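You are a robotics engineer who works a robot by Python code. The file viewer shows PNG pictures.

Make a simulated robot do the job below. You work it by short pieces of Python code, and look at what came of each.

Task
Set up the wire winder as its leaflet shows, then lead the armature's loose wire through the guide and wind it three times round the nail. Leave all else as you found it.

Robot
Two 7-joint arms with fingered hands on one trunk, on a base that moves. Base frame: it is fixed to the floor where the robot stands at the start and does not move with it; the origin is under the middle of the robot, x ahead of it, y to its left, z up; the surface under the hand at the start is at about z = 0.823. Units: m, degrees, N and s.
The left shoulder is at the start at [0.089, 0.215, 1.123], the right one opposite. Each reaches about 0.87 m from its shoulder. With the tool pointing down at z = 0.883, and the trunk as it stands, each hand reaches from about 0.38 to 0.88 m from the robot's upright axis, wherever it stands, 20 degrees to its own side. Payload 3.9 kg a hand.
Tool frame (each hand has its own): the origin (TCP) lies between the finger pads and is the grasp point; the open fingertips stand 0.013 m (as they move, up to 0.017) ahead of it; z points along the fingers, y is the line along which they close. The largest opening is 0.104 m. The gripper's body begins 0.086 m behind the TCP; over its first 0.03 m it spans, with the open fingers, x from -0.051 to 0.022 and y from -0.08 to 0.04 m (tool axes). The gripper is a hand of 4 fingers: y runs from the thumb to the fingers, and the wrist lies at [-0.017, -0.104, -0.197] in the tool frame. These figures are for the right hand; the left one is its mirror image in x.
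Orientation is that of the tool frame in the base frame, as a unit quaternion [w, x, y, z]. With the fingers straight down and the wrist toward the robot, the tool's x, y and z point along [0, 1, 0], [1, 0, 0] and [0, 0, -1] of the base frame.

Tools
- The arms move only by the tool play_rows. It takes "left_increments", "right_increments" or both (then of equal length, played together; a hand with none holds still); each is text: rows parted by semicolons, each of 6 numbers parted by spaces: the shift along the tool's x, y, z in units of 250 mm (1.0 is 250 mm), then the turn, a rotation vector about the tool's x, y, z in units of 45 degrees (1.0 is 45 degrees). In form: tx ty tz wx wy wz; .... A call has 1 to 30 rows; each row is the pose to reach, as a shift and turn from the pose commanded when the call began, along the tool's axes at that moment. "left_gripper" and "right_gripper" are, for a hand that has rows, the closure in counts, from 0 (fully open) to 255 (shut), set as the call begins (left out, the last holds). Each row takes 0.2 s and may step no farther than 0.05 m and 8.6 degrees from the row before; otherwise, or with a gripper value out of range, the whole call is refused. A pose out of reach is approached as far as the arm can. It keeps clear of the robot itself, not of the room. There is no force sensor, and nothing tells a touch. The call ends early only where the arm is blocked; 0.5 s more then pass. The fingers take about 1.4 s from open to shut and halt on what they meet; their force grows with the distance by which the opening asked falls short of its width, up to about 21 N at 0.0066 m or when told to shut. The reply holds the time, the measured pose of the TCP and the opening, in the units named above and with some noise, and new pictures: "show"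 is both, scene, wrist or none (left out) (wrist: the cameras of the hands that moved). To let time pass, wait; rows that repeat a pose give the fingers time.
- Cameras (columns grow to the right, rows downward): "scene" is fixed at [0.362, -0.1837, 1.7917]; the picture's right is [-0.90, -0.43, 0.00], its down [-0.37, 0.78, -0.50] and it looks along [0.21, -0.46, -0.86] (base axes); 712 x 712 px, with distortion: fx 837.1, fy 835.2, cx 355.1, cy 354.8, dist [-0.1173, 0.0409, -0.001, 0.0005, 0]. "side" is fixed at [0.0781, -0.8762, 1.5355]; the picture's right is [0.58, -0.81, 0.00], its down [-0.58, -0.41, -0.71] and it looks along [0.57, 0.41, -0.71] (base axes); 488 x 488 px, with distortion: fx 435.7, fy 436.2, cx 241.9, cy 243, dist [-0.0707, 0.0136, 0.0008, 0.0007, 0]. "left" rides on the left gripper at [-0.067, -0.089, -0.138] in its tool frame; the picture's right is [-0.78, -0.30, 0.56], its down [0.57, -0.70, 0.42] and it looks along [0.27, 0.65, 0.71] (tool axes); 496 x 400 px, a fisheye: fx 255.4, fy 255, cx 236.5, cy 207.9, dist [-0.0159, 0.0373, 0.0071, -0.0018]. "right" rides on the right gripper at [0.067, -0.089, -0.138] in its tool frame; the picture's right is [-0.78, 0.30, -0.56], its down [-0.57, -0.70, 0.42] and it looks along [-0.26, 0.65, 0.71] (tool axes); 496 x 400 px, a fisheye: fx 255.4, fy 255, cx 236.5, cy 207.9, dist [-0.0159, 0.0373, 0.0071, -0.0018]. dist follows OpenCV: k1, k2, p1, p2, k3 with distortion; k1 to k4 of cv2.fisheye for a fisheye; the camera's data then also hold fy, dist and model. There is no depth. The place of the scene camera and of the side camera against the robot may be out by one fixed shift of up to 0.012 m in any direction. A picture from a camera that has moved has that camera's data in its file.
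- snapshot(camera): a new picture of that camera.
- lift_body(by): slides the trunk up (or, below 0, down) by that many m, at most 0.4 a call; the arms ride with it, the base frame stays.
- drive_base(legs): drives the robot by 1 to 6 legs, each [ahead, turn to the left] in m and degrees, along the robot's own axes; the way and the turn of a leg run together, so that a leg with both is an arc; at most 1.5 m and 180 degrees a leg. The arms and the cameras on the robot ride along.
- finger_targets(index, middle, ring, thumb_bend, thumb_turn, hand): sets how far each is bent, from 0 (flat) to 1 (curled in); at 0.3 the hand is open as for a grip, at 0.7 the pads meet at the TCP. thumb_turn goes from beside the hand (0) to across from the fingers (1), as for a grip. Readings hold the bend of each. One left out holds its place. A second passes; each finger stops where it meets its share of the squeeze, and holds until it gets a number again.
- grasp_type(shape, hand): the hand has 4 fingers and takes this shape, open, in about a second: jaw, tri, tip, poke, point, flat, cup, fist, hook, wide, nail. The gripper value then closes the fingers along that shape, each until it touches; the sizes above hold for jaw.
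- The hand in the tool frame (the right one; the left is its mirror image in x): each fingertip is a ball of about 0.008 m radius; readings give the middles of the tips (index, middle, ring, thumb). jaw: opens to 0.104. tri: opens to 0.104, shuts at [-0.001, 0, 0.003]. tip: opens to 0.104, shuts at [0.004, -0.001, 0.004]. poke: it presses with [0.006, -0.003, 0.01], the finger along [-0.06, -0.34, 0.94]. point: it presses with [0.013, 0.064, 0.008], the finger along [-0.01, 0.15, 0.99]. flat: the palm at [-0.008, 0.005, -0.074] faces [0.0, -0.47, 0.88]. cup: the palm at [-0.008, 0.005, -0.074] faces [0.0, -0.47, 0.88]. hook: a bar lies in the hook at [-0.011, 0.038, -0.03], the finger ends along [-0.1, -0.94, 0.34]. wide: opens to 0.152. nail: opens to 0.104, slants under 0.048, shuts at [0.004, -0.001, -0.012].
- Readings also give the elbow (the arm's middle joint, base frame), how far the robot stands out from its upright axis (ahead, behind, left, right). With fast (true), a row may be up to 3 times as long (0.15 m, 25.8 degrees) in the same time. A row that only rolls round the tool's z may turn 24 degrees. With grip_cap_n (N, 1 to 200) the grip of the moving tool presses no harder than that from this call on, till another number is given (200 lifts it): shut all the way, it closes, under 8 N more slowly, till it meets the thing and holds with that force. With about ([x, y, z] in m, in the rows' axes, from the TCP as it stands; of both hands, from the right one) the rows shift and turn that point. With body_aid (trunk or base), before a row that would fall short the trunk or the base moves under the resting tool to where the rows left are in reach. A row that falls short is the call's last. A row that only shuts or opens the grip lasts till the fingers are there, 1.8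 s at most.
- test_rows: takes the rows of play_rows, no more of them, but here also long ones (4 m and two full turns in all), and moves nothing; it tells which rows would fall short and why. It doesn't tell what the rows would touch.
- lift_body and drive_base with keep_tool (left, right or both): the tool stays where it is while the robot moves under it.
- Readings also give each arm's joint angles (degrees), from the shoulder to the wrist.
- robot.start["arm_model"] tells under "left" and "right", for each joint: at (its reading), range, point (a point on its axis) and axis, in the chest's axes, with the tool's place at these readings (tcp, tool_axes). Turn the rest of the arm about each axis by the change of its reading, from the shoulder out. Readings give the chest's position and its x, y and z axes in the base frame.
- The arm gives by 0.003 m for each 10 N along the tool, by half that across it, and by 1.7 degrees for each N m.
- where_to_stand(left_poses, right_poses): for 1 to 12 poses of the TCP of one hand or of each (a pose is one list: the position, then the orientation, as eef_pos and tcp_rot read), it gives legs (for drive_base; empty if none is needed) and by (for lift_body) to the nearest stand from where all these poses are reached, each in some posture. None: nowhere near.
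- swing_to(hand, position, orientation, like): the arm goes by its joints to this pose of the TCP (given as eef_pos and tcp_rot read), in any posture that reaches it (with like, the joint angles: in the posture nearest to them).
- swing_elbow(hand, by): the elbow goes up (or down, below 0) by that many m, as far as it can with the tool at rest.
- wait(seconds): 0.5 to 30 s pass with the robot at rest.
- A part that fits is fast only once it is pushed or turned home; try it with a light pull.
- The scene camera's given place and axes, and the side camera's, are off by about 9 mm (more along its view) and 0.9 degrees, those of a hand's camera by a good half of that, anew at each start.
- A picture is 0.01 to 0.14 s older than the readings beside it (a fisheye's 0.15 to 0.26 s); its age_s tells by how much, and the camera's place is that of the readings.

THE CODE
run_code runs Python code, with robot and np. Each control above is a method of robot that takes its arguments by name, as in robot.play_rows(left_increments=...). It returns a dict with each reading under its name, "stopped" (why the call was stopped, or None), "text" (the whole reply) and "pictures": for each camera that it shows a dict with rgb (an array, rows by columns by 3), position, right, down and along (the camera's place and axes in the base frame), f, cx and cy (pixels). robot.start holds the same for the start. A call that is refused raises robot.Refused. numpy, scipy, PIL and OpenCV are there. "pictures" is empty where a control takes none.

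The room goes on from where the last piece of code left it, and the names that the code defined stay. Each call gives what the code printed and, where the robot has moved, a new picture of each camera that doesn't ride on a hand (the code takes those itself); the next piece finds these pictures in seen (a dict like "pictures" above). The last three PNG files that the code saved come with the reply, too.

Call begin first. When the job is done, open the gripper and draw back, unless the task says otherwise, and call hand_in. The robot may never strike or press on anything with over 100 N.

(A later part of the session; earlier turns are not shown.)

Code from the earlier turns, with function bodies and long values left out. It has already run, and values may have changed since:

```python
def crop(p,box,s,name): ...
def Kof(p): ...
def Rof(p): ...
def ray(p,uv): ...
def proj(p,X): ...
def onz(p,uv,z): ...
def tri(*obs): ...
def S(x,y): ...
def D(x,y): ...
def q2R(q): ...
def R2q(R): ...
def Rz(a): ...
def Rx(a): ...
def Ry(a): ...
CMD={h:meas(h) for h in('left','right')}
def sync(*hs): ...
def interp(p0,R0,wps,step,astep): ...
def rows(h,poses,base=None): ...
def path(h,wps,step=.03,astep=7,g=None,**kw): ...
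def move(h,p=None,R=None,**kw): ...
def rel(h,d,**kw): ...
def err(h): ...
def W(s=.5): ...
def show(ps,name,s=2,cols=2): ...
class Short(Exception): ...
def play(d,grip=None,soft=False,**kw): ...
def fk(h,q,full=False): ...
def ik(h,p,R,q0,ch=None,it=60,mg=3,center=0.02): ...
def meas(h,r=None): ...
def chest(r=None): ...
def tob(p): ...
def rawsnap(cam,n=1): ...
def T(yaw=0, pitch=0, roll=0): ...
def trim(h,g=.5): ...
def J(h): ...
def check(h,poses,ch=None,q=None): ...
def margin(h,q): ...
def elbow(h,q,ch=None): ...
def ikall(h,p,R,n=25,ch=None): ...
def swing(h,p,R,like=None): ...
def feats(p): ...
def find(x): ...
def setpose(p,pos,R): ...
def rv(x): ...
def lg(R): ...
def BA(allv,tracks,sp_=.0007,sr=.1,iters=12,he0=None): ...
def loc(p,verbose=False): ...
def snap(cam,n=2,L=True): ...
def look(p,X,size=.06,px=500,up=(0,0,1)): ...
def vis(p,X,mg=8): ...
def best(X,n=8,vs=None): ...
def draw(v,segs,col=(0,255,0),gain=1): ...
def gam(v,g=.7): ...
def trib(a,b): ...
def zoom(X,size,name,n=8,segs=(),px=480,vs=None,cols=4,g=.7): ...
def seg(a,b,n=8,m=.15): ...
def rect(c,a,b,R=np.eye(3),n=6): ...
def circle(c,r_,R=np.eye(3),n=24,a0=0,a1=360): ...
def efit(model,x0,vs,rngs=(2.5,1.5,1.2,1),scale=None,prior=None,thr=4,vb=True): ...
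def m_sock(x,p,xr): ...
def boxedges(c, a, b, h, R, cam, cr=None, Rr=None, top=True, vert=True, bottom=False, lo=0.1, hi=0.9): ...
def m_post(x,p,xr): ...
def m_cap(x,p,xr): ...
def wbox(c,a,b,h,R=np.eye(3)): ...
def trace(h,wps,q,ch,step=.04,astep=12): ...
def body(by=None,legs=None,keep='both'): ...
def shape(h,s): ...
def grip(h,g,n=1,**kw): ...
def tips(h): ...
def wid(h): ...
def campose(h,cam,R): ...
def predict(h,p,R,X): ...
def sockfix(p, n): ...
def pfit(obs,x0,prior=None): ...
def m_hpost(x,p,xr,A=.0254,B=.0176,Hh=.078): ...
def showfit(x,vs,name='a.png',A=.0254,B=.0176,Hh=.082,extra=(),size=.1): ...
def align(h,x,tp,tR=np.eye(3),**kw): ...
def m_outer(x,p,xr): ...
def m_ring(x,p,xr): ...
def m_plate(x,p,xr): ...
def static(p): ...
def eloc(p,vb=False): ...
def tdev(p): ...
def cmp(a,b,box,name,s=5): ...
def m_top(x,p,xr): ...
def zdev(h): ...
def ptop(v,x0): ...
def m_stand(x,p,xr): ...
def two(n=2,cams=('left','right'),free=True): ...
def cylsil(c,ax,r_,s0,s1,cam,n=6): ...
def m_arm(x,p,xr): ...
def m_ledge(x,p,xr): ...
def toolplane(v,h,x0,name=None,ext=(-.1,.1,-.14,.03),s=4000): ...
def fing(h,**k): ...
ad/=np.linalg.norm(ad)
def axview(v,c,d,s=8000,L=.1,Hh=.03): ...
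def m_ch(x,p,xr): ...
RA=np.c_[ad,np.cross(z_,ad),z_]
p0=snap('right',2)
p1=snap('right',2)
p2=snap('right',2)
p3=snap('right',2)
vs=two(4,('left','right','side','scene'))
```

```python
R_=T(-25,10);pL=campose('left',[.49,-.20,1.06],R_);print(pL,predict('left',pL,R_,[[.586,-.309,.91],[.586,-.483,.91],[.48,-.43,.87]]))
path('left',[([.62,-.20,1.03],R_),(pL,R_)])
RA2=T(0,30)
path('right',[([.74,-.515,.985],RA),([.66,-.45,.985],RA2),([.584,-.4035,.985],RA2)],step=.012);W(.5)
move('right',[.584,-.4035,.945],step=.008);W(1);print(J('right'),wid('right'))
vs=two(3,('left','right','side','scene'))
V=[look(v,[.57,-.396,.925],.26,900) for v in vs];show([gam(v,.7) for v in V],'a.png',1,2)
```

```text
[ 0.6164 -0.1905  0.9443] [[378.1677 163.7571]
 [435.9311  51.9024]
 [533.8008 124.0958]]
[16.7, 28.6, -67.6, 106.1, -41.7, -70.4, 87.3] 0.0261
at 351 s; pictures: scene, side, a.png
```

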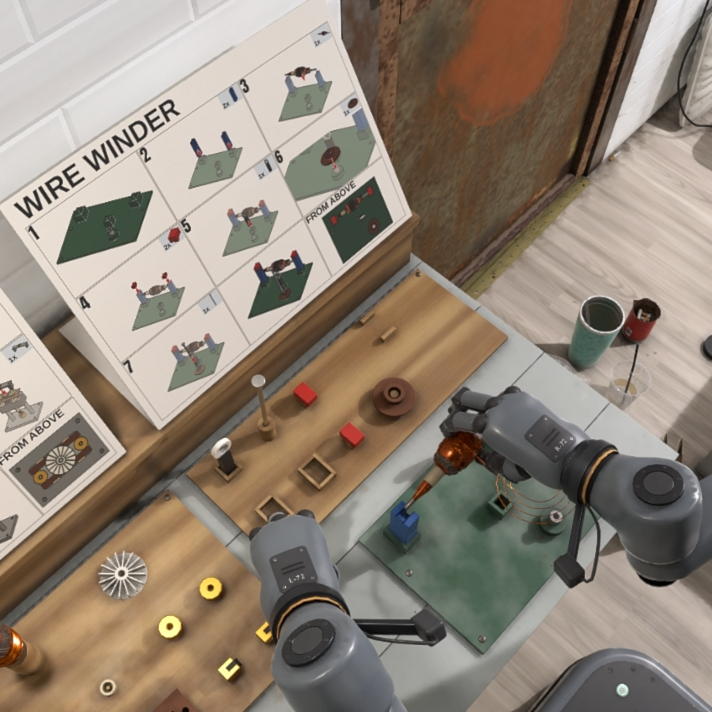

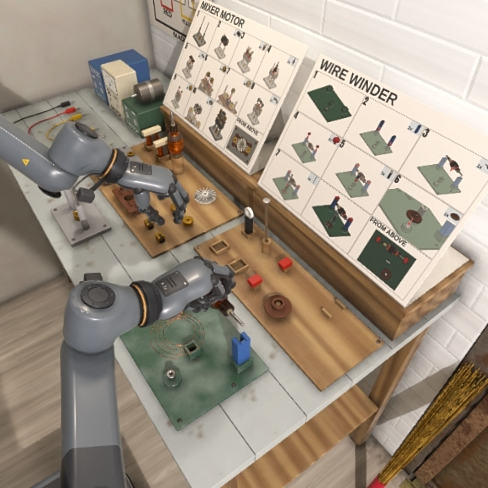

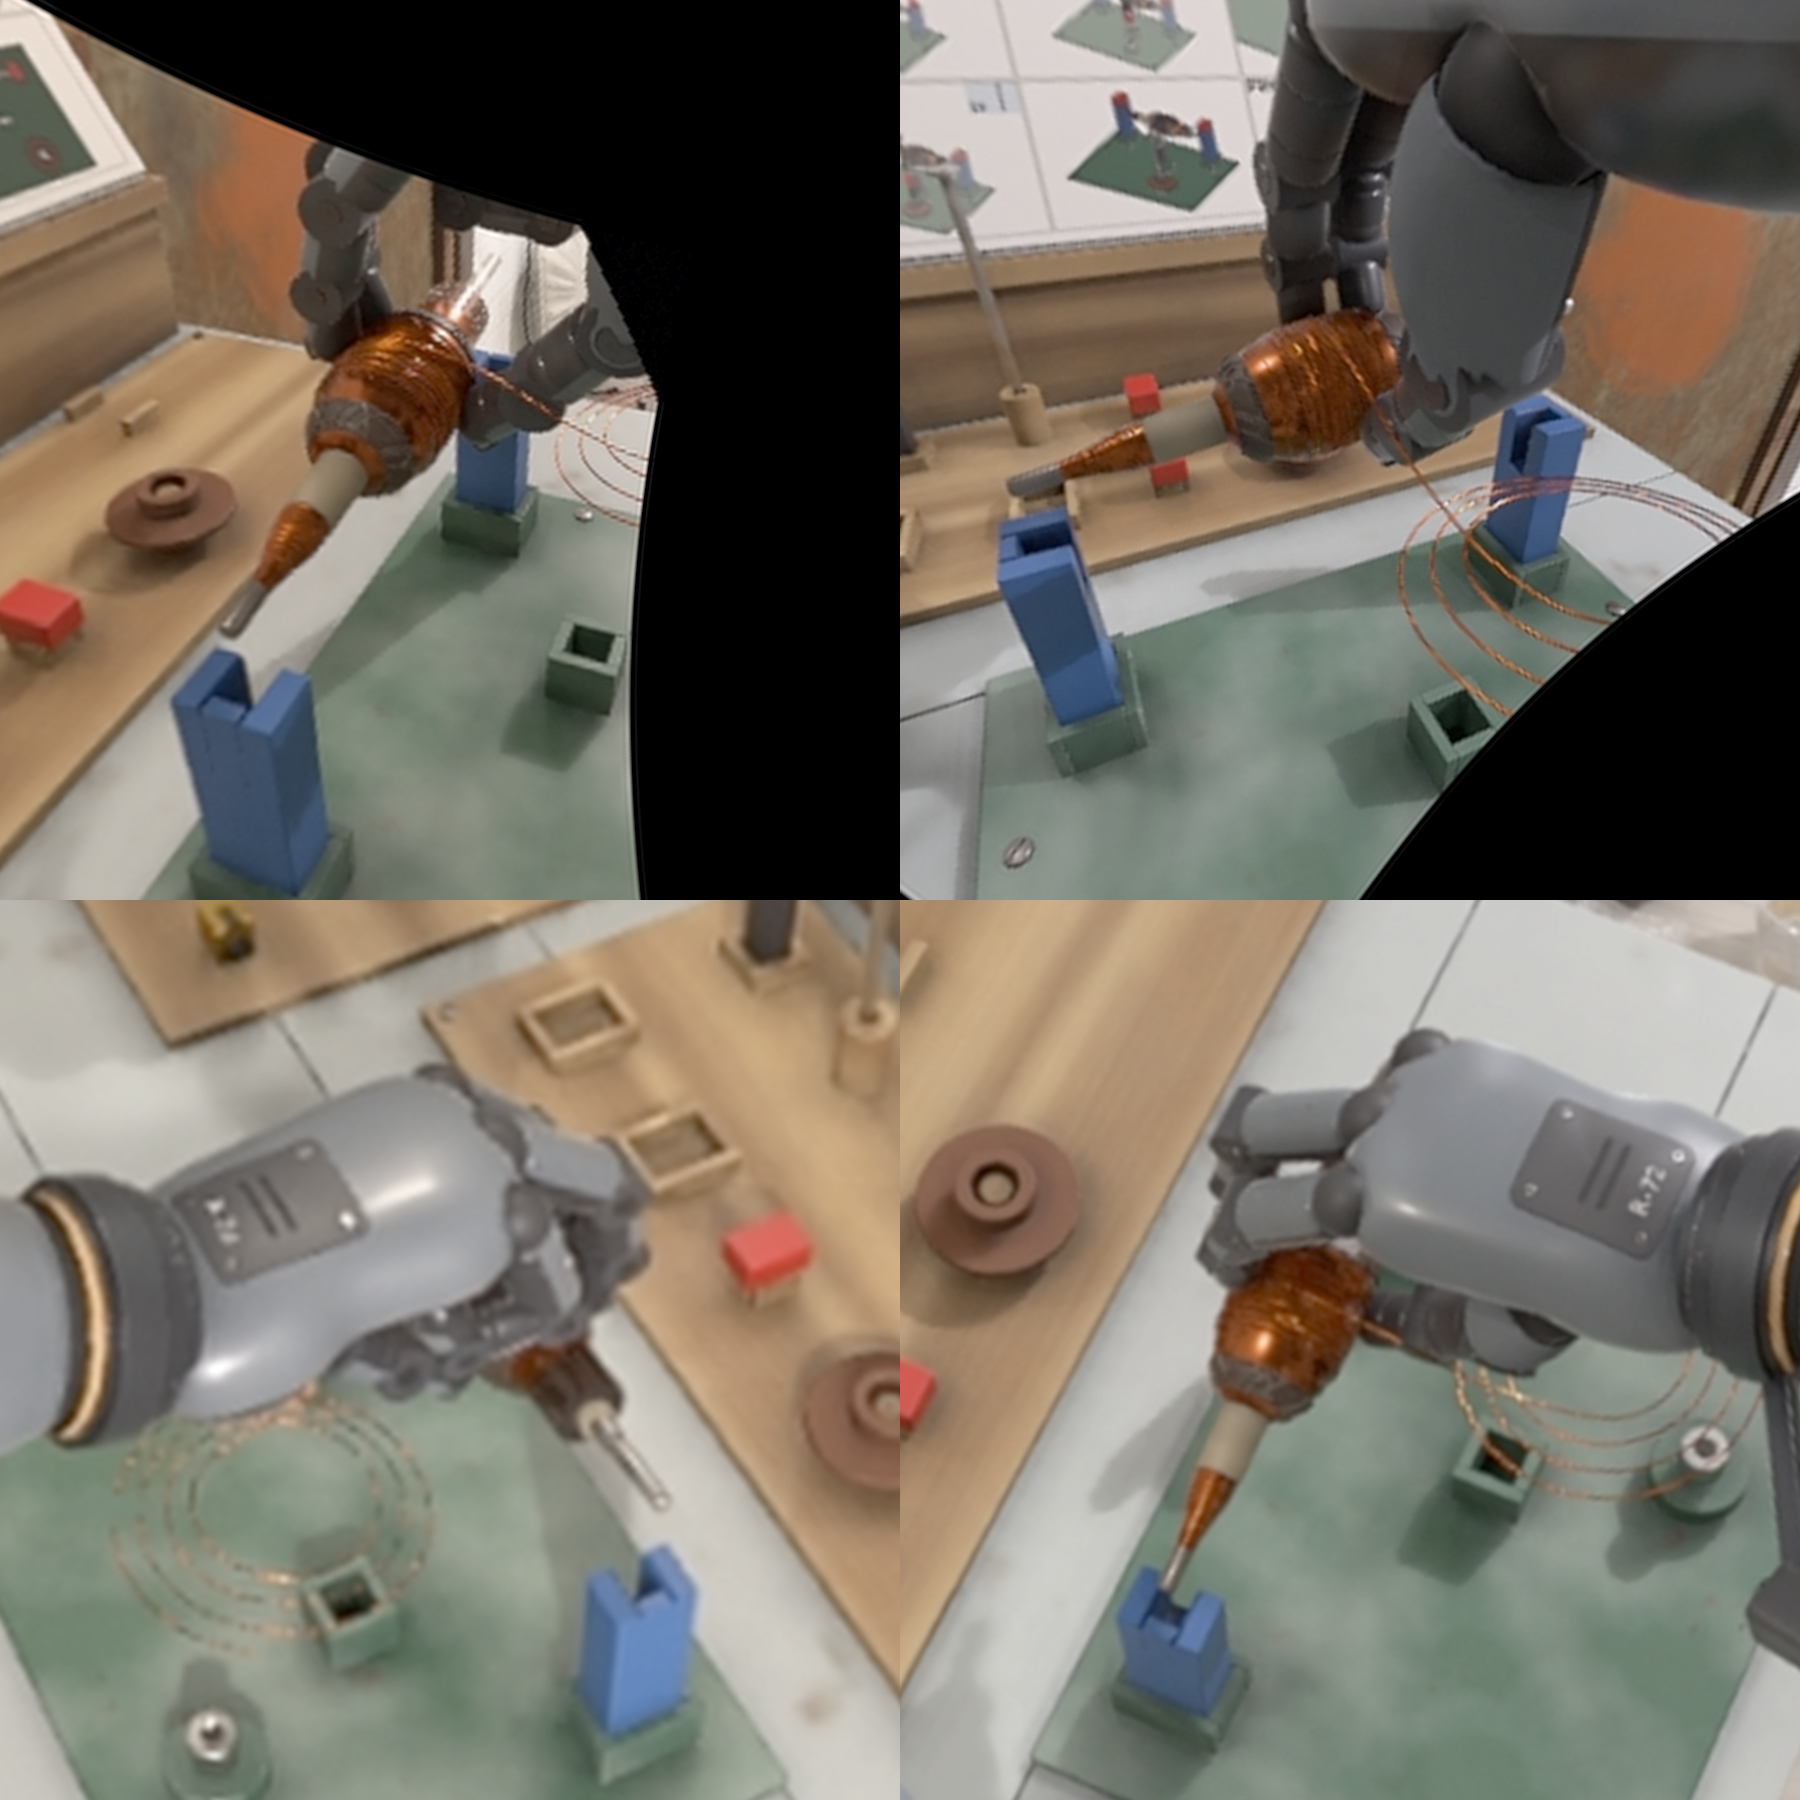

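```python
eL=tri((V[0],(229,630)),(V[1],(110,487)),(V[3],(268,688)));eR=tri((V[0],(496,257)),(V[2],(661,602)),(V[1],(672,303)));print(eL,eR,np.linalg.norm(eL[0]-eR[0]))
def alignrod(eL,eR,tc,td=np.array([0,1.,0]),**kw):
    c=(eL+eR)/2;d=(eL-eR)/np.linalg.norm(eL-eR);dR=rv(np.cross(d,td)/np.linalg.norm(np.cross(d,td))*np.arccos(d@td));p,Rt=CMD['right']
    print('turn',np.degrees(lg(dR)));return move('right',np.array(tc)+dR@(p-c),dR@Rt,**kw)
tc=np.array([.5861,-.3957,.920]);alignrod(eL[0],eR[0],tc,step=.006,astep=2);W(1)
vs=two(3,('left','right','side','scene'))
VL=[look(v,tc+[0,.09,-.005],.05,480) for v in vs];VR=[look(v,tc+[0,-.09,-.005],.05,480) for v in vs]
sg=[[tc+[0,.09,0]],[tc+[0,-.09,0]]]
show([draw(gam(v,.7),sg) for v in VL+VR],'a.png',1,4)
```

```text
(array([ 0.585 , -0.3078,  0.9283]), array([0.0003, 0.0002, 0.0002])) (array([ 0.5872, -0.4845,  0.9504]), array([0.0008, 0.0009, 0.0013])) 0.1780871665347995
turn [ 7.1196  0.     -0.6969]
at 353 s; pictures: scene, side, a.png
```

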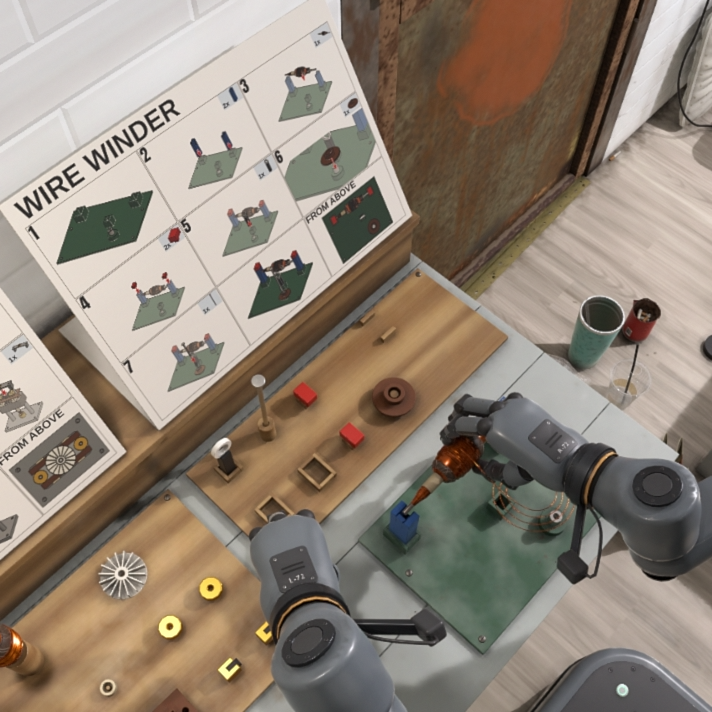

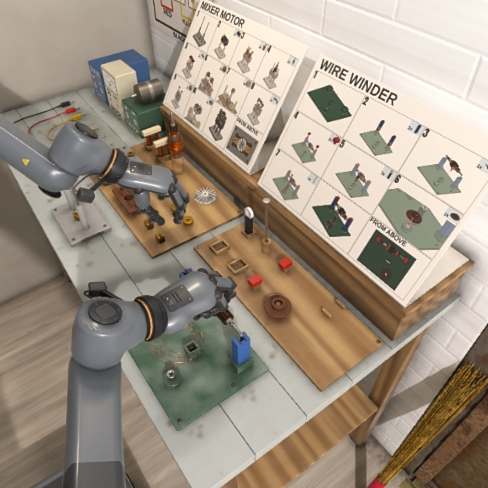

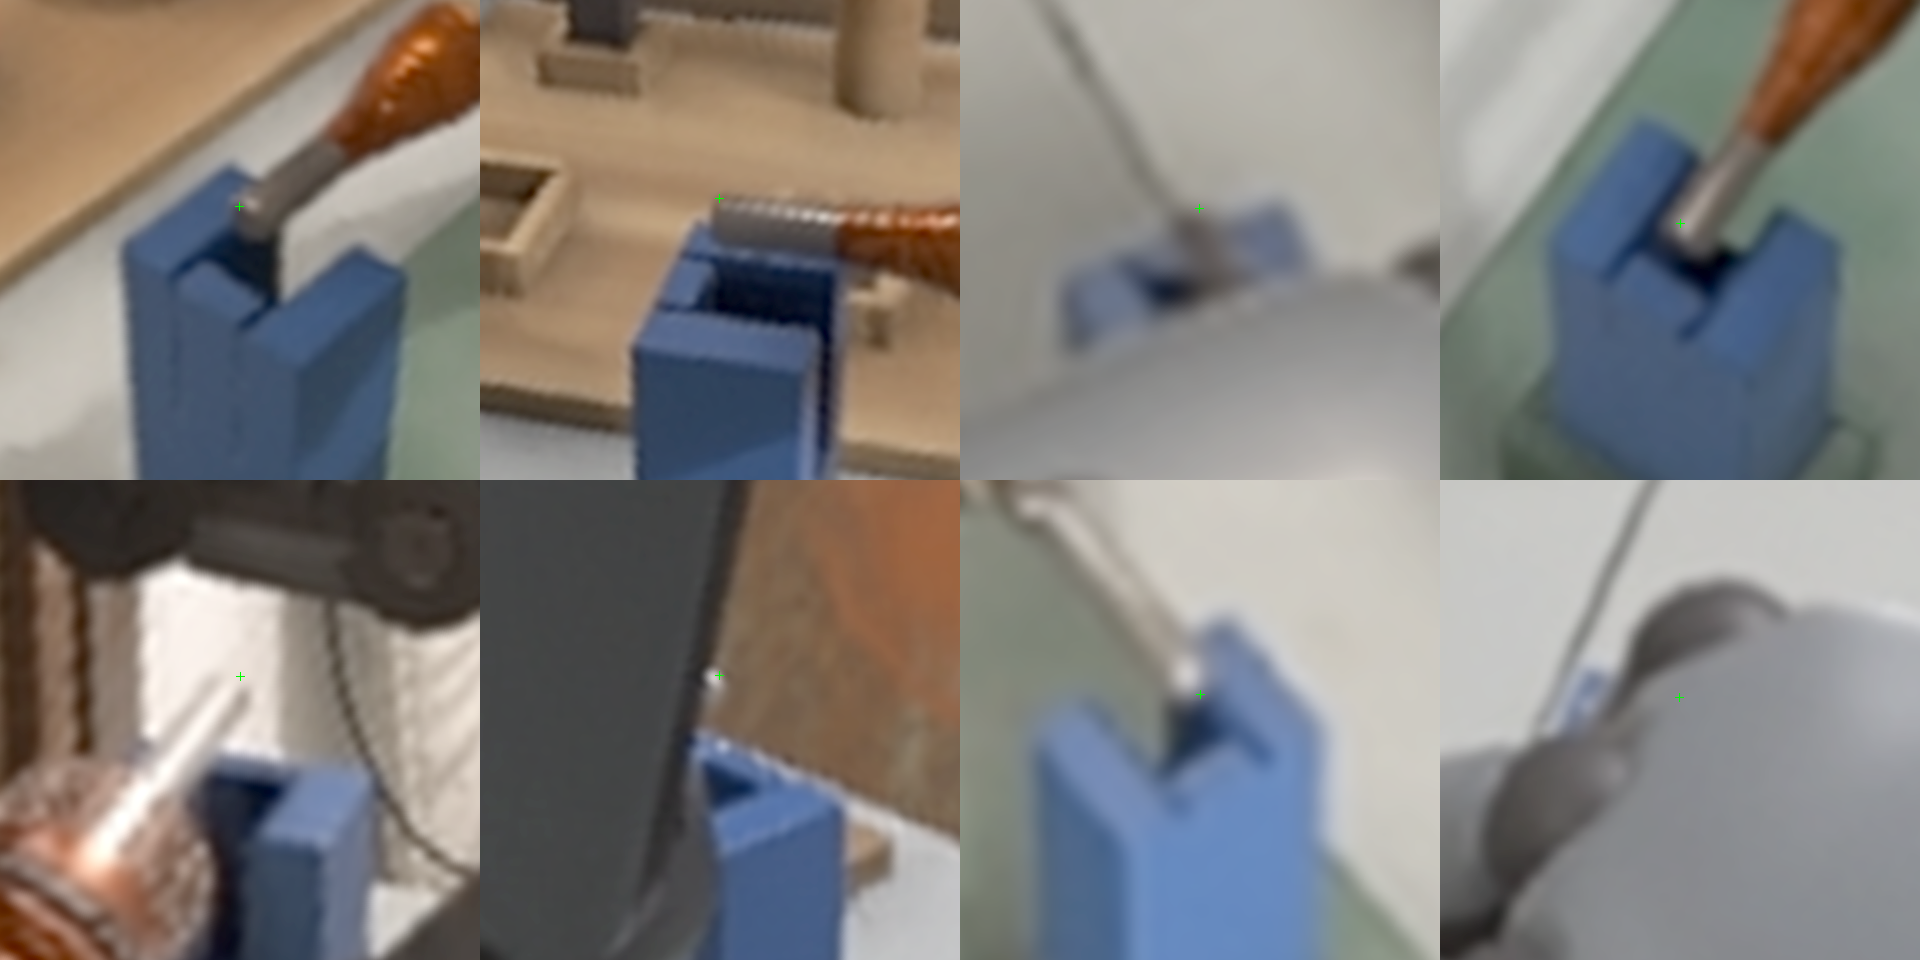

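```python
eL=tri((VL[0],(250,216)),(VL[1],(238,222)),(VL[3],(245,238)));eR=tri((VR[0],(236,205)),(VR[2],(226,202)),(VR[1],(234,205)));print(eL,eR,np.linalg.norm(eL[0]-eR[0]))
tc=np.array([.5861,-.3957,.913]);alignrod(eL[0],eR[0],tc,step=.003,astep=2);W(.7)
def ends(tc,name='a.png'):
    global vs,VL,VR
    vs=two(3,('left','right','side','scene'))
    VL=[look(v,tc+[0,.09,0],.05,480) for v in vs];VR=[look(v,tc+[0,-.09,0],.05,480) for v in vs]
    show([draw(gam(v,.6),[[tc+[0,.09,0]],[tc+[0,-.09,0]]]) for v in VL+VR],name,1,4)
ends(tc)
```

```text
(array([ 0.5851, -0.3058,  0.9182]), array([0.0007, 0.0004, 0.0006])) (array([ 0.5857, -0.4839,  0.9198]), array([0.0002, 0.0003, 0.0005])) 0.17808981334707277
turn [ 0.5367  0.     -0.1865]
at 355 s; pictures: scene, side, a.png
```

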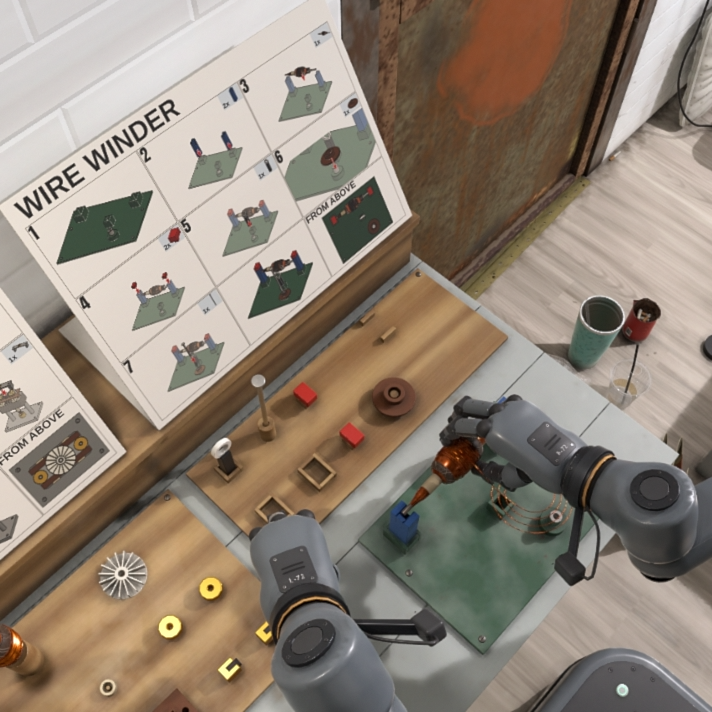

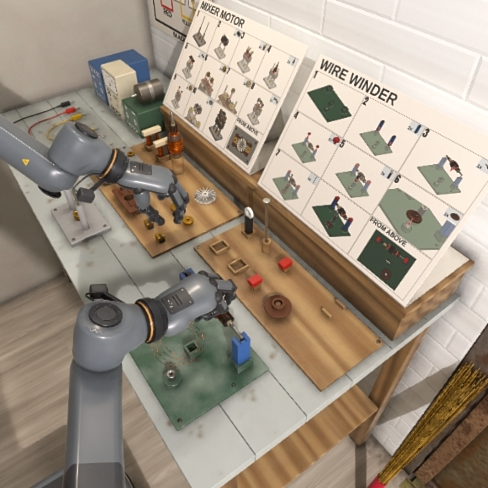

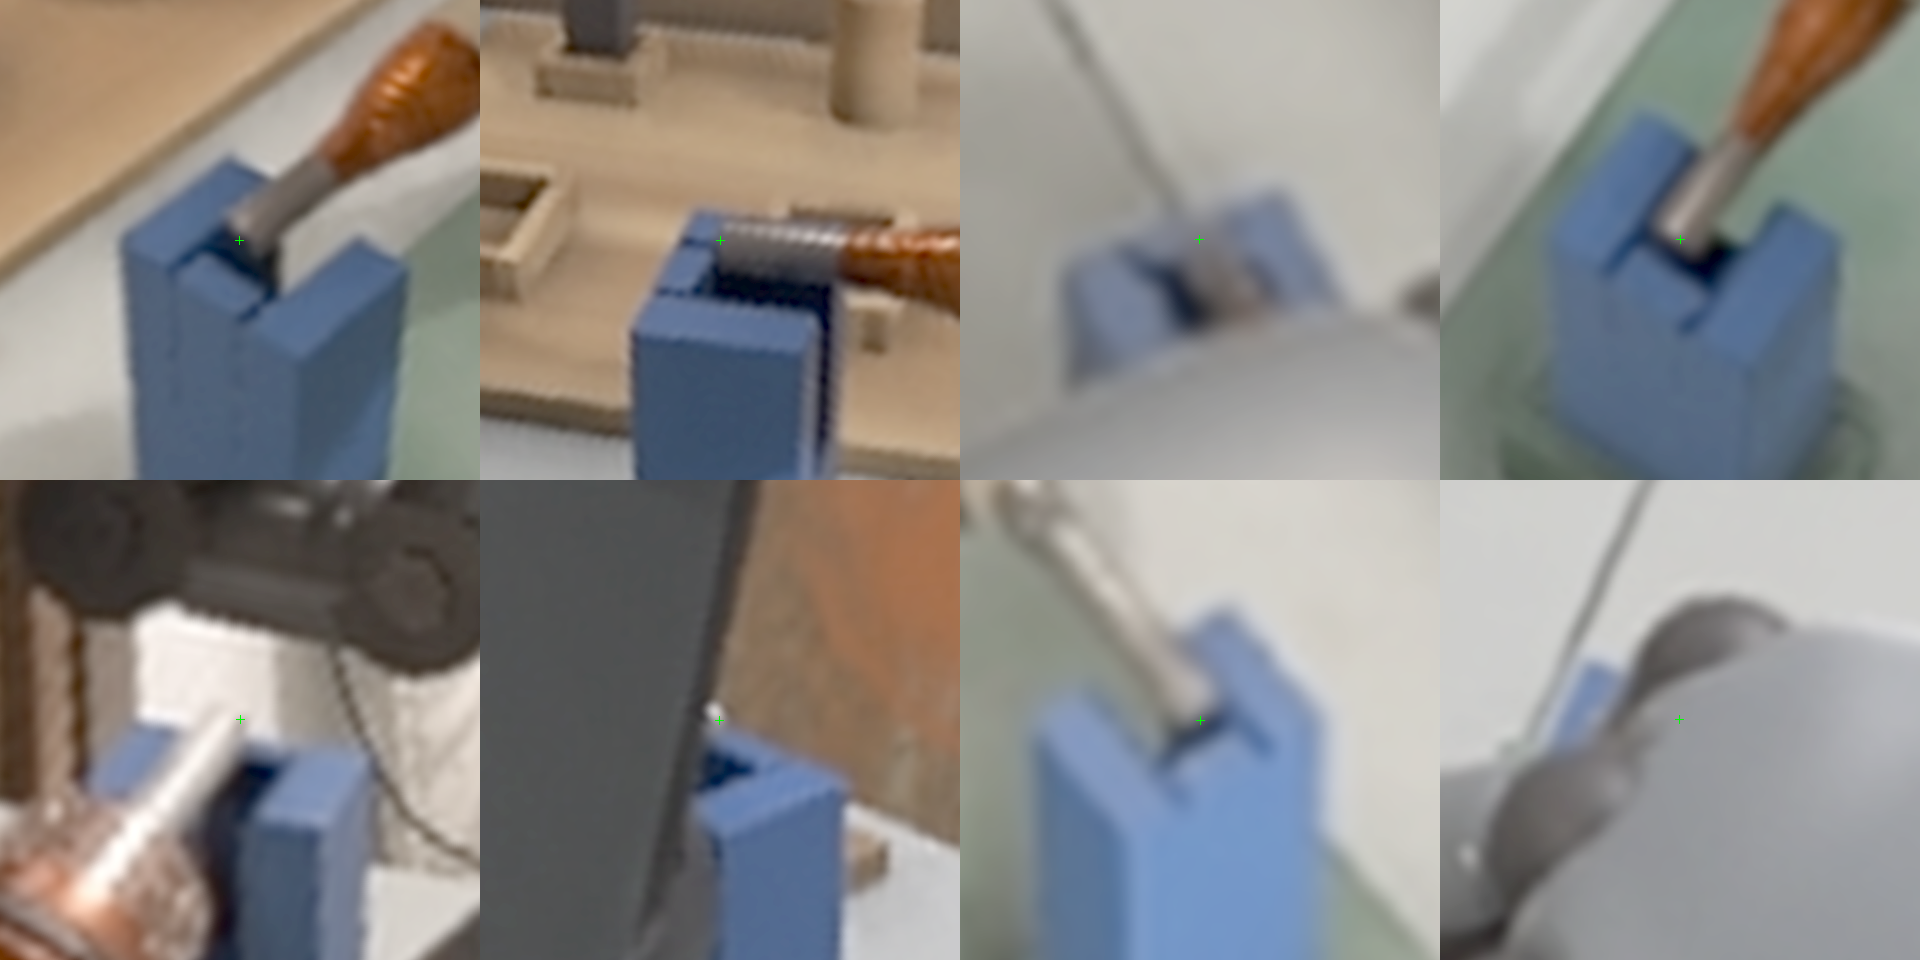

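```python
p0=vs[1]
rel('right',[0,-.0003,-.012],step=.002);W(.7);tc=tc+[0,0,-.012];ends(tc);print(tdev(vs[1]),wid('right'))
cmp(p0,vs[1],(110,170,330,390),'b.png',3)
```

```text
(array([-0.1, -0.4,  0.2]), array([-0.16, -0.05,  0.01])) 0.0261
at 358 s; pictures: scene, side, a.png, b.png
```

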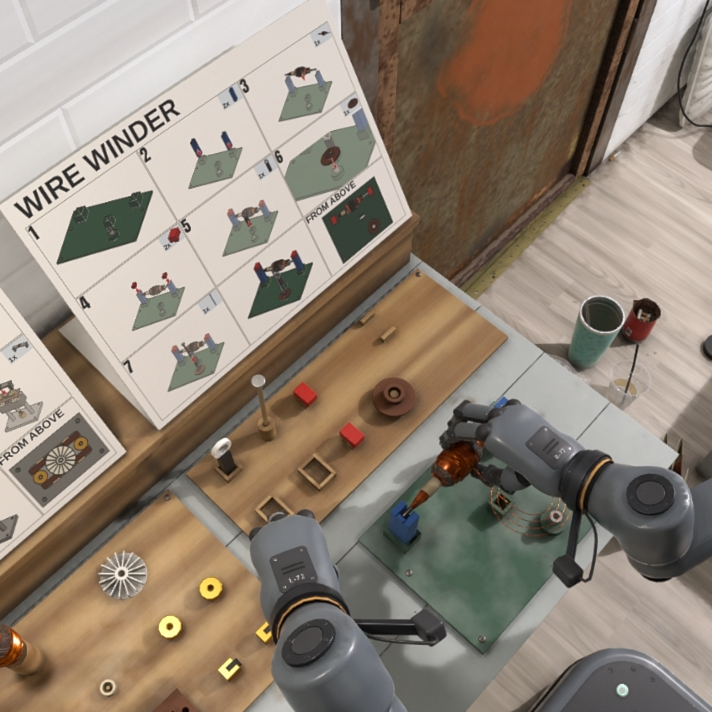

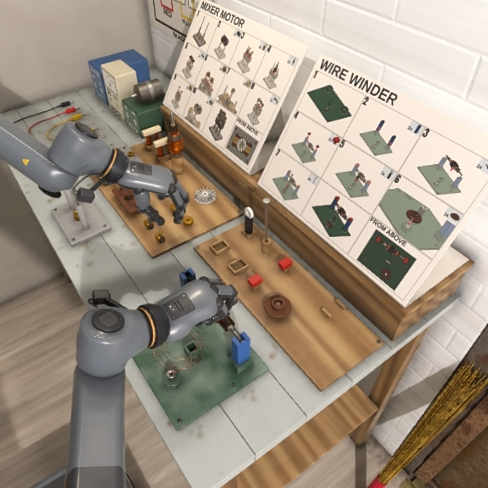

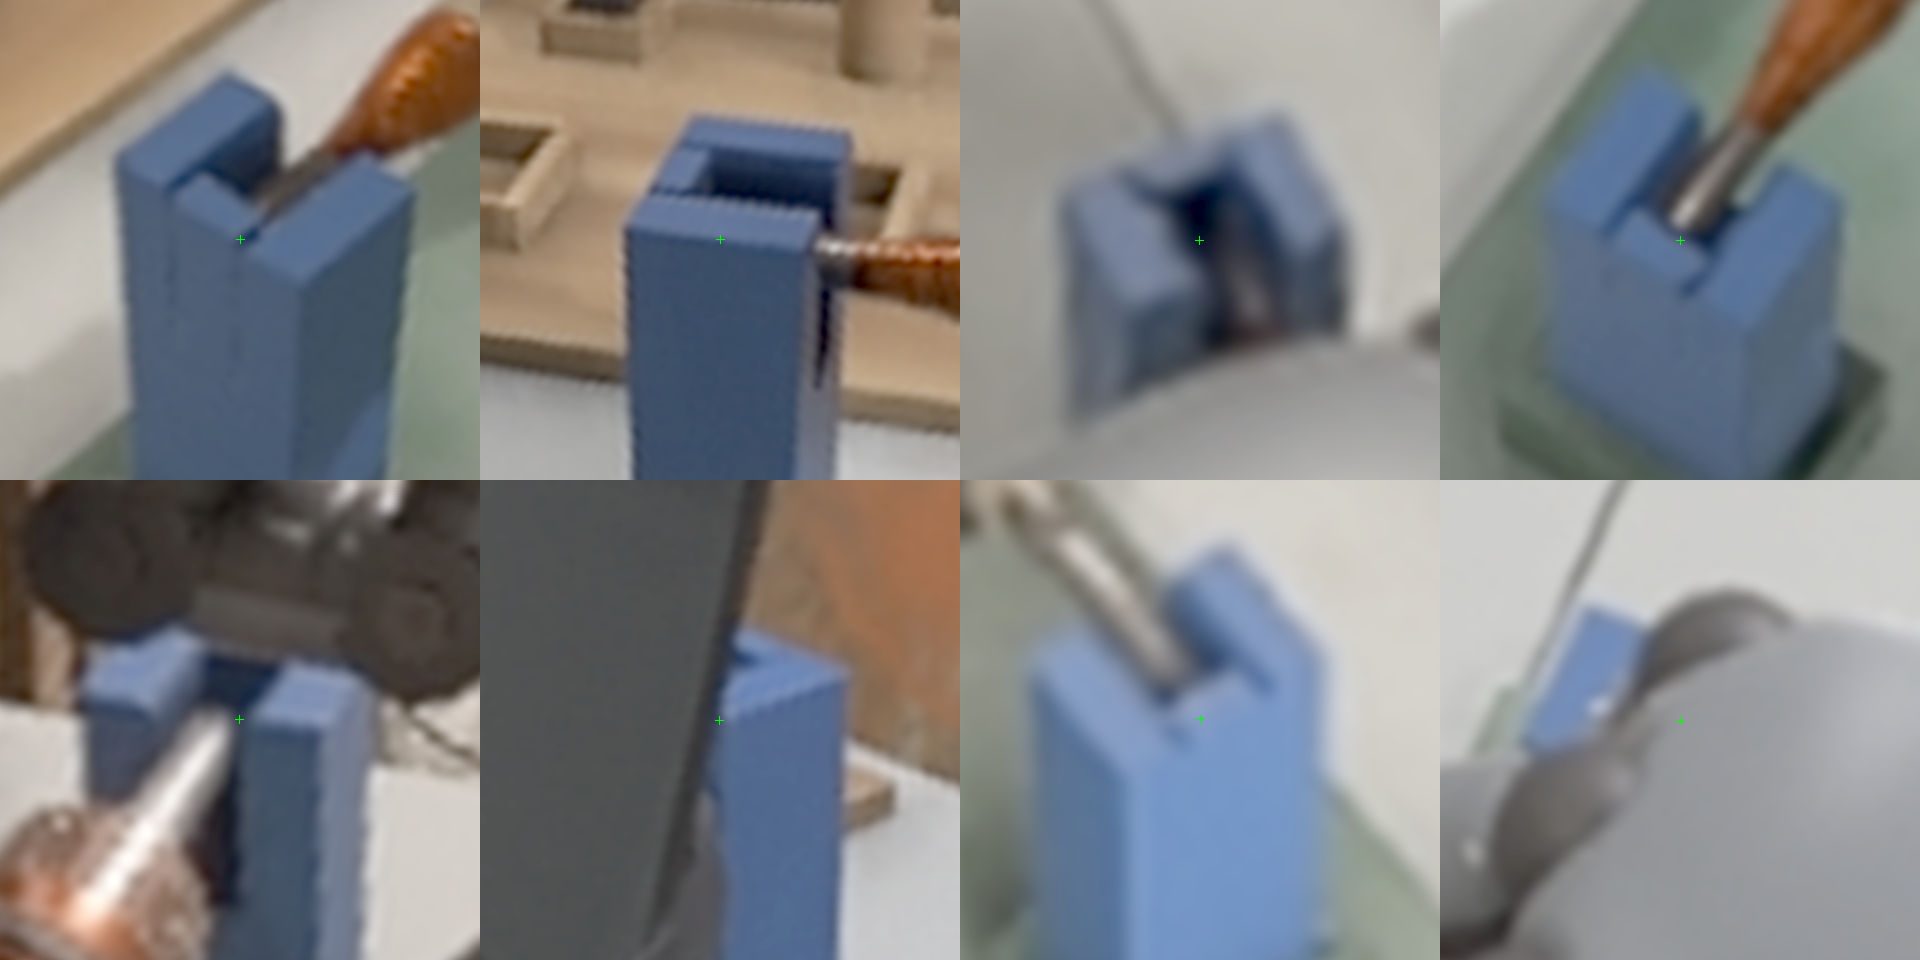

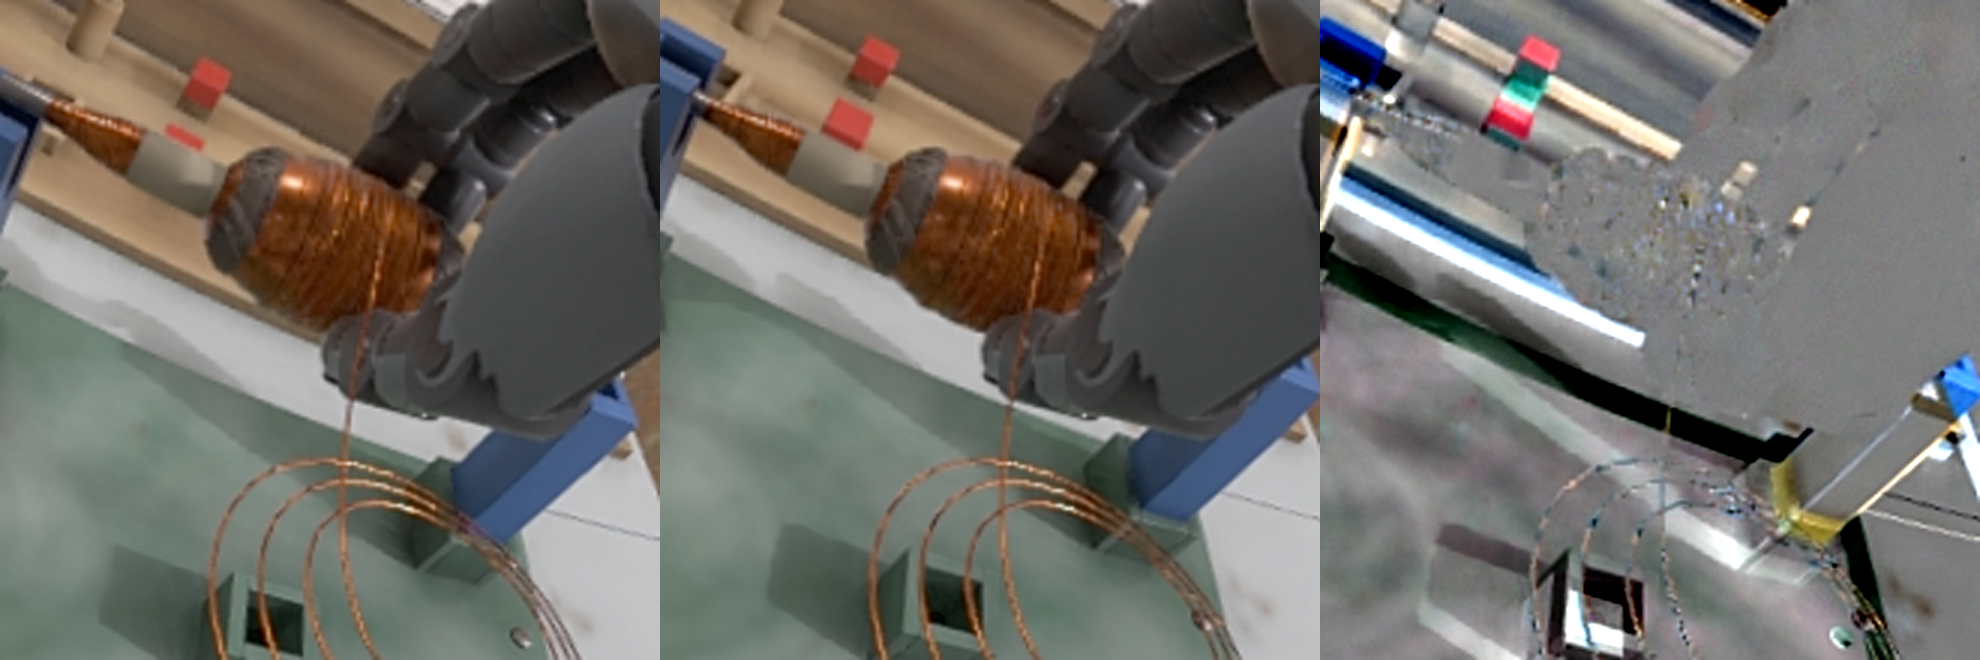

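```python
p0=vs[1];z0=CMD['right'][0][2]
rel('right',[0,0,-.008],step=.002)
for i in range(5):
    rel('right',[0,0,-.002],step=.001);W(.5);v=snap('right',1);d=tdev(v)[0];print(round(.901+CMD['right'][0][2]-z0,4),d,err('right')[0],wid('right'))
    if d[2]>1.6:break
tc[2]=.901+CMD['right'][0][2]-z0+d[2]/1e3;ends(tc)
cmp(p0,vs[1],(110,170,330,390),'b.png',3)
```

```text
0.891 [-0.2 -0.4  0.3] [-0.  -0.1  0.3] 0.0261
0.889 [-0.9 -0.4  1. ] [-1.8 -0.5  1.5] 0.0261
0.887 [-0.6 -0.1  2.5] [-1.7 -0.3  3.3] 0.0262
at 364 s; pictures: scene, side, a.png, b.png
```

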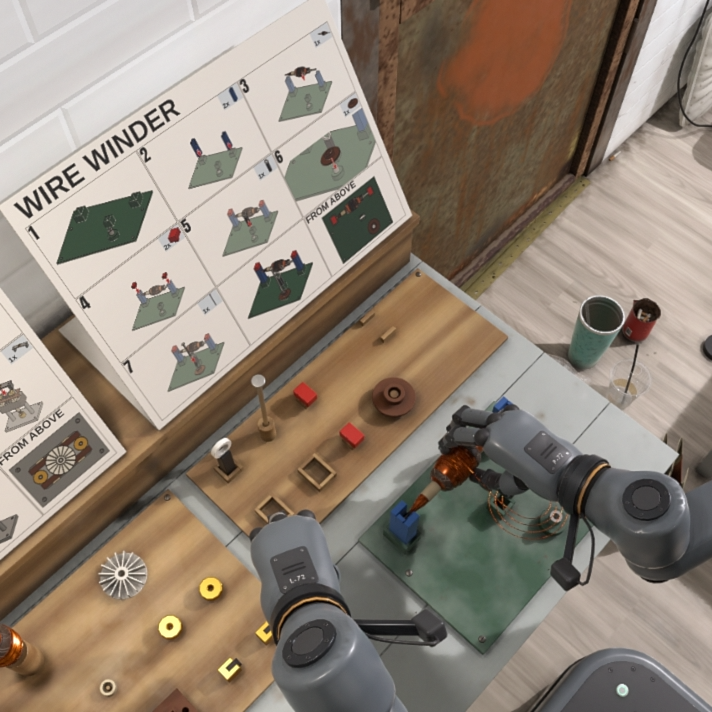

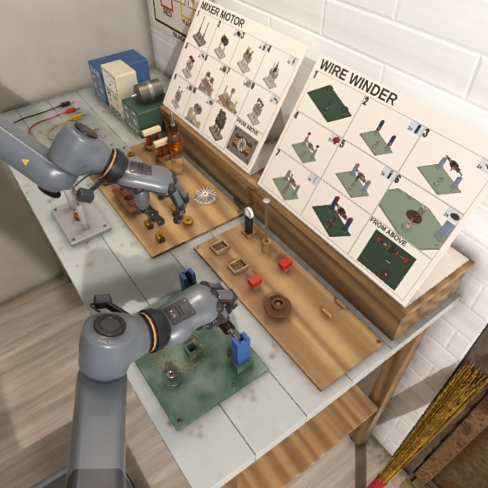

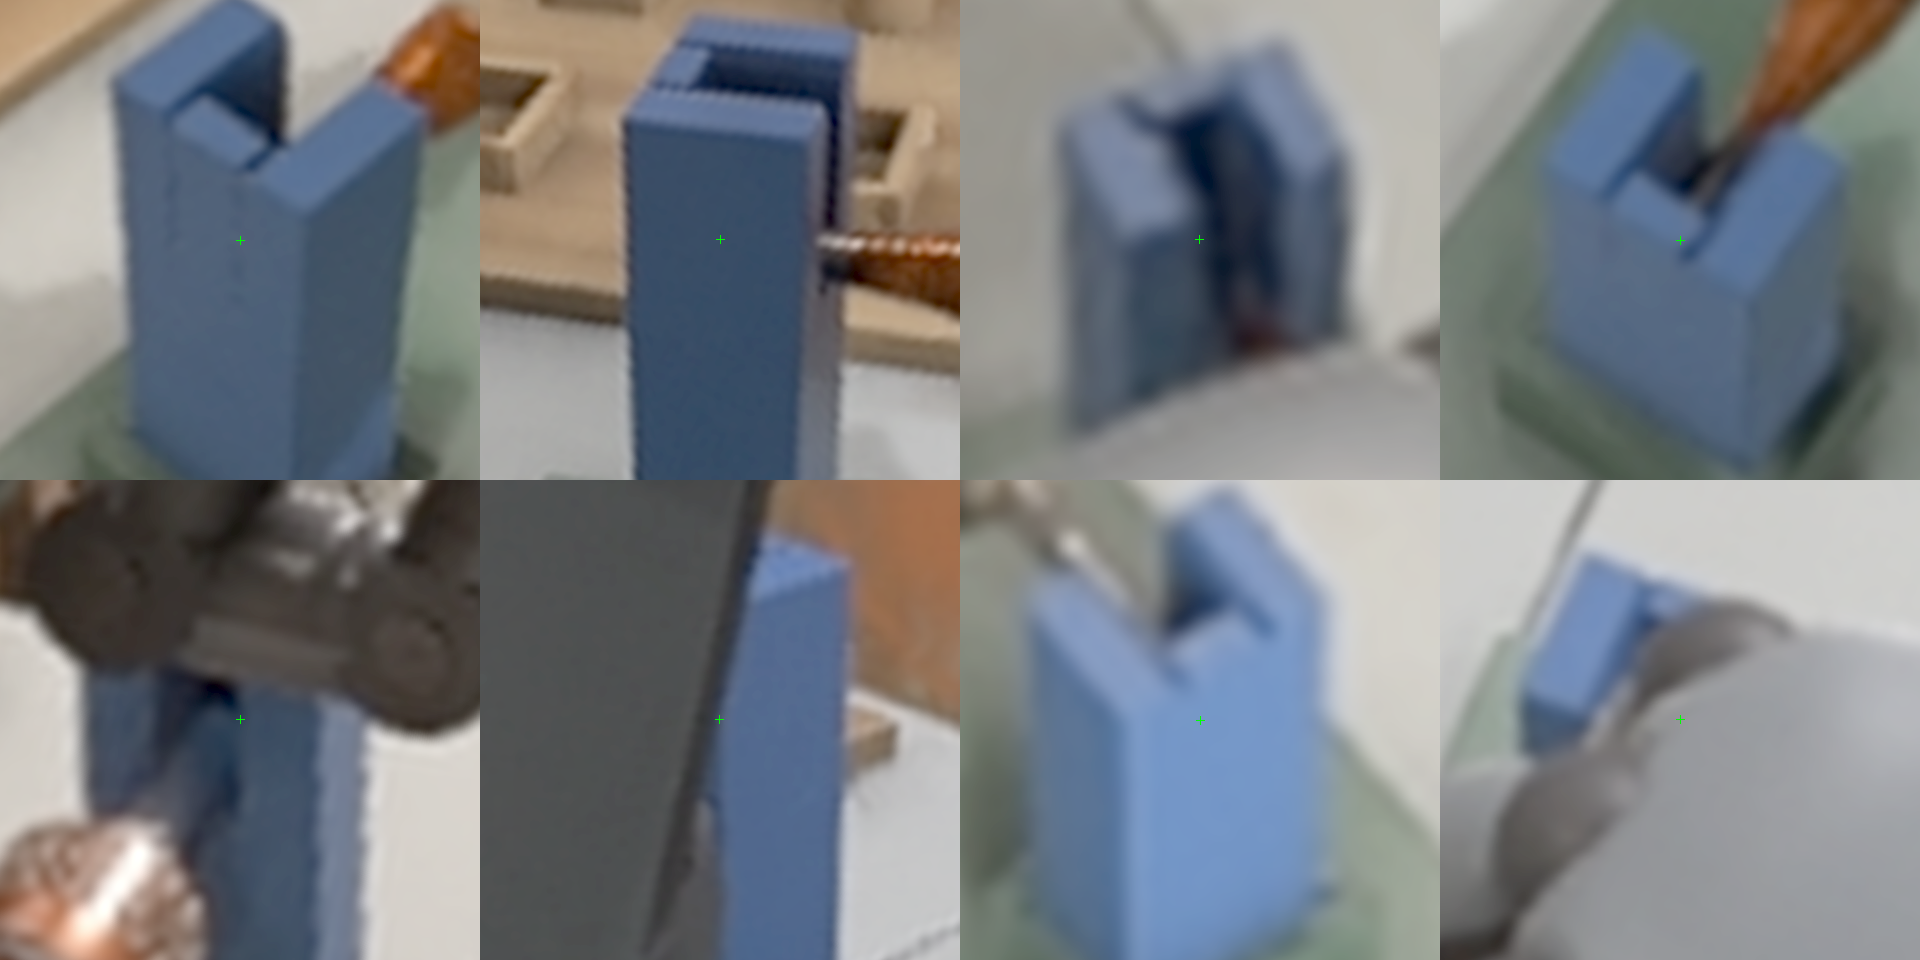

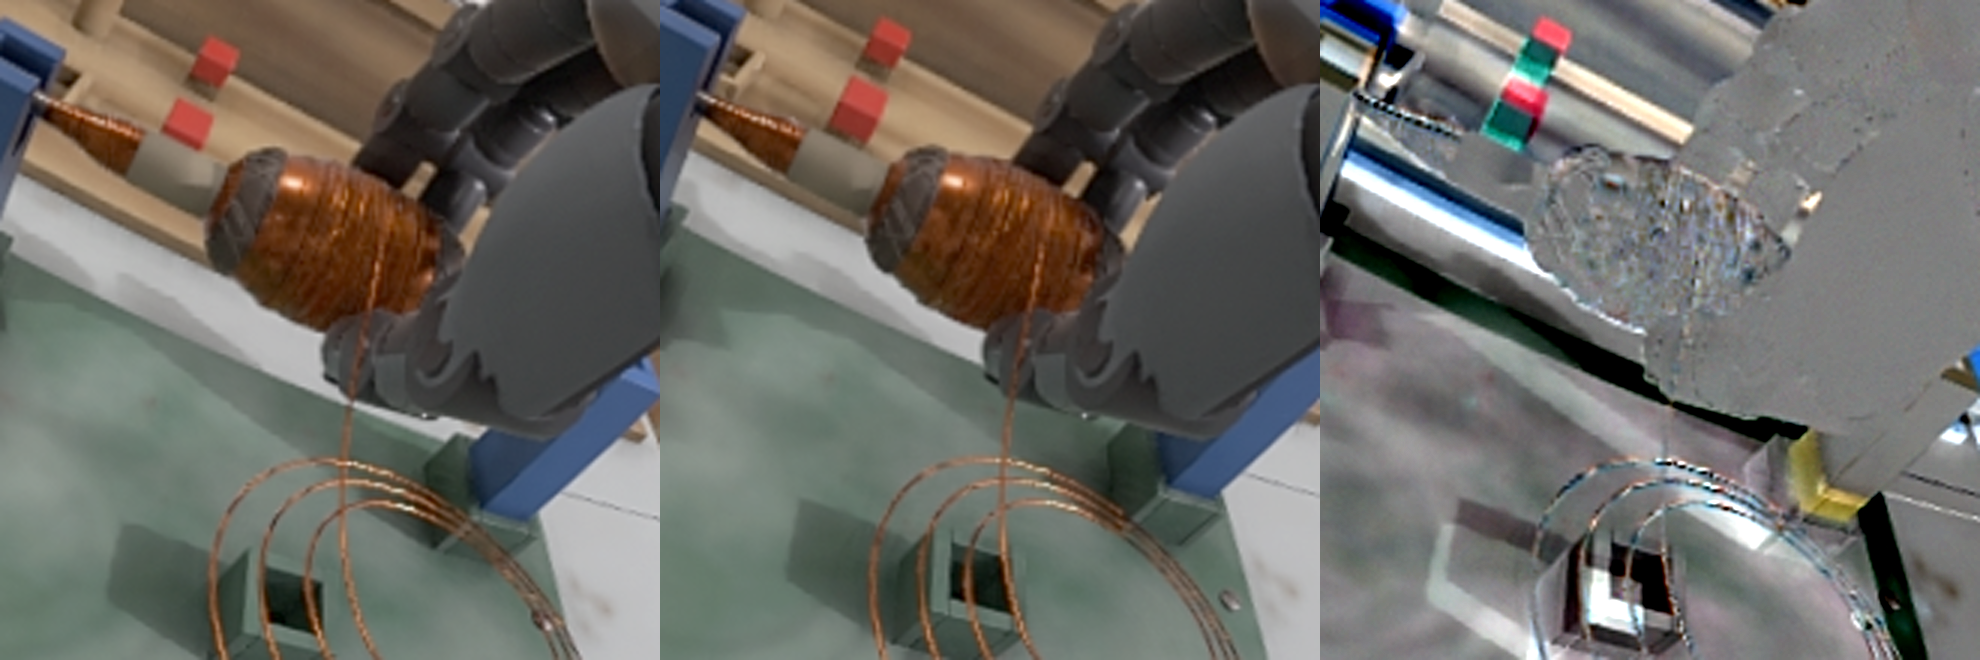

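```python
rel('right',[0,0,.002]);grip('right',140,n=2,grip_cap_n=200);W(1)
rel('right',[0,-.004,0],step=.002);rel('right',-CMD['right'][1][:,2]*.08,step=.008)
path('right',[([.56,-.56,1.0],T(0,15))]);W(1)
vs=two(4,('left','right','side','scene'))
V=[look(v,[.53,-.42,.87],.26,900) for v in vs];show([gam(v,.7) for v in V],'a.png',1,2)
```

```text
at 373 s; pictures: scene, side, a.png
```

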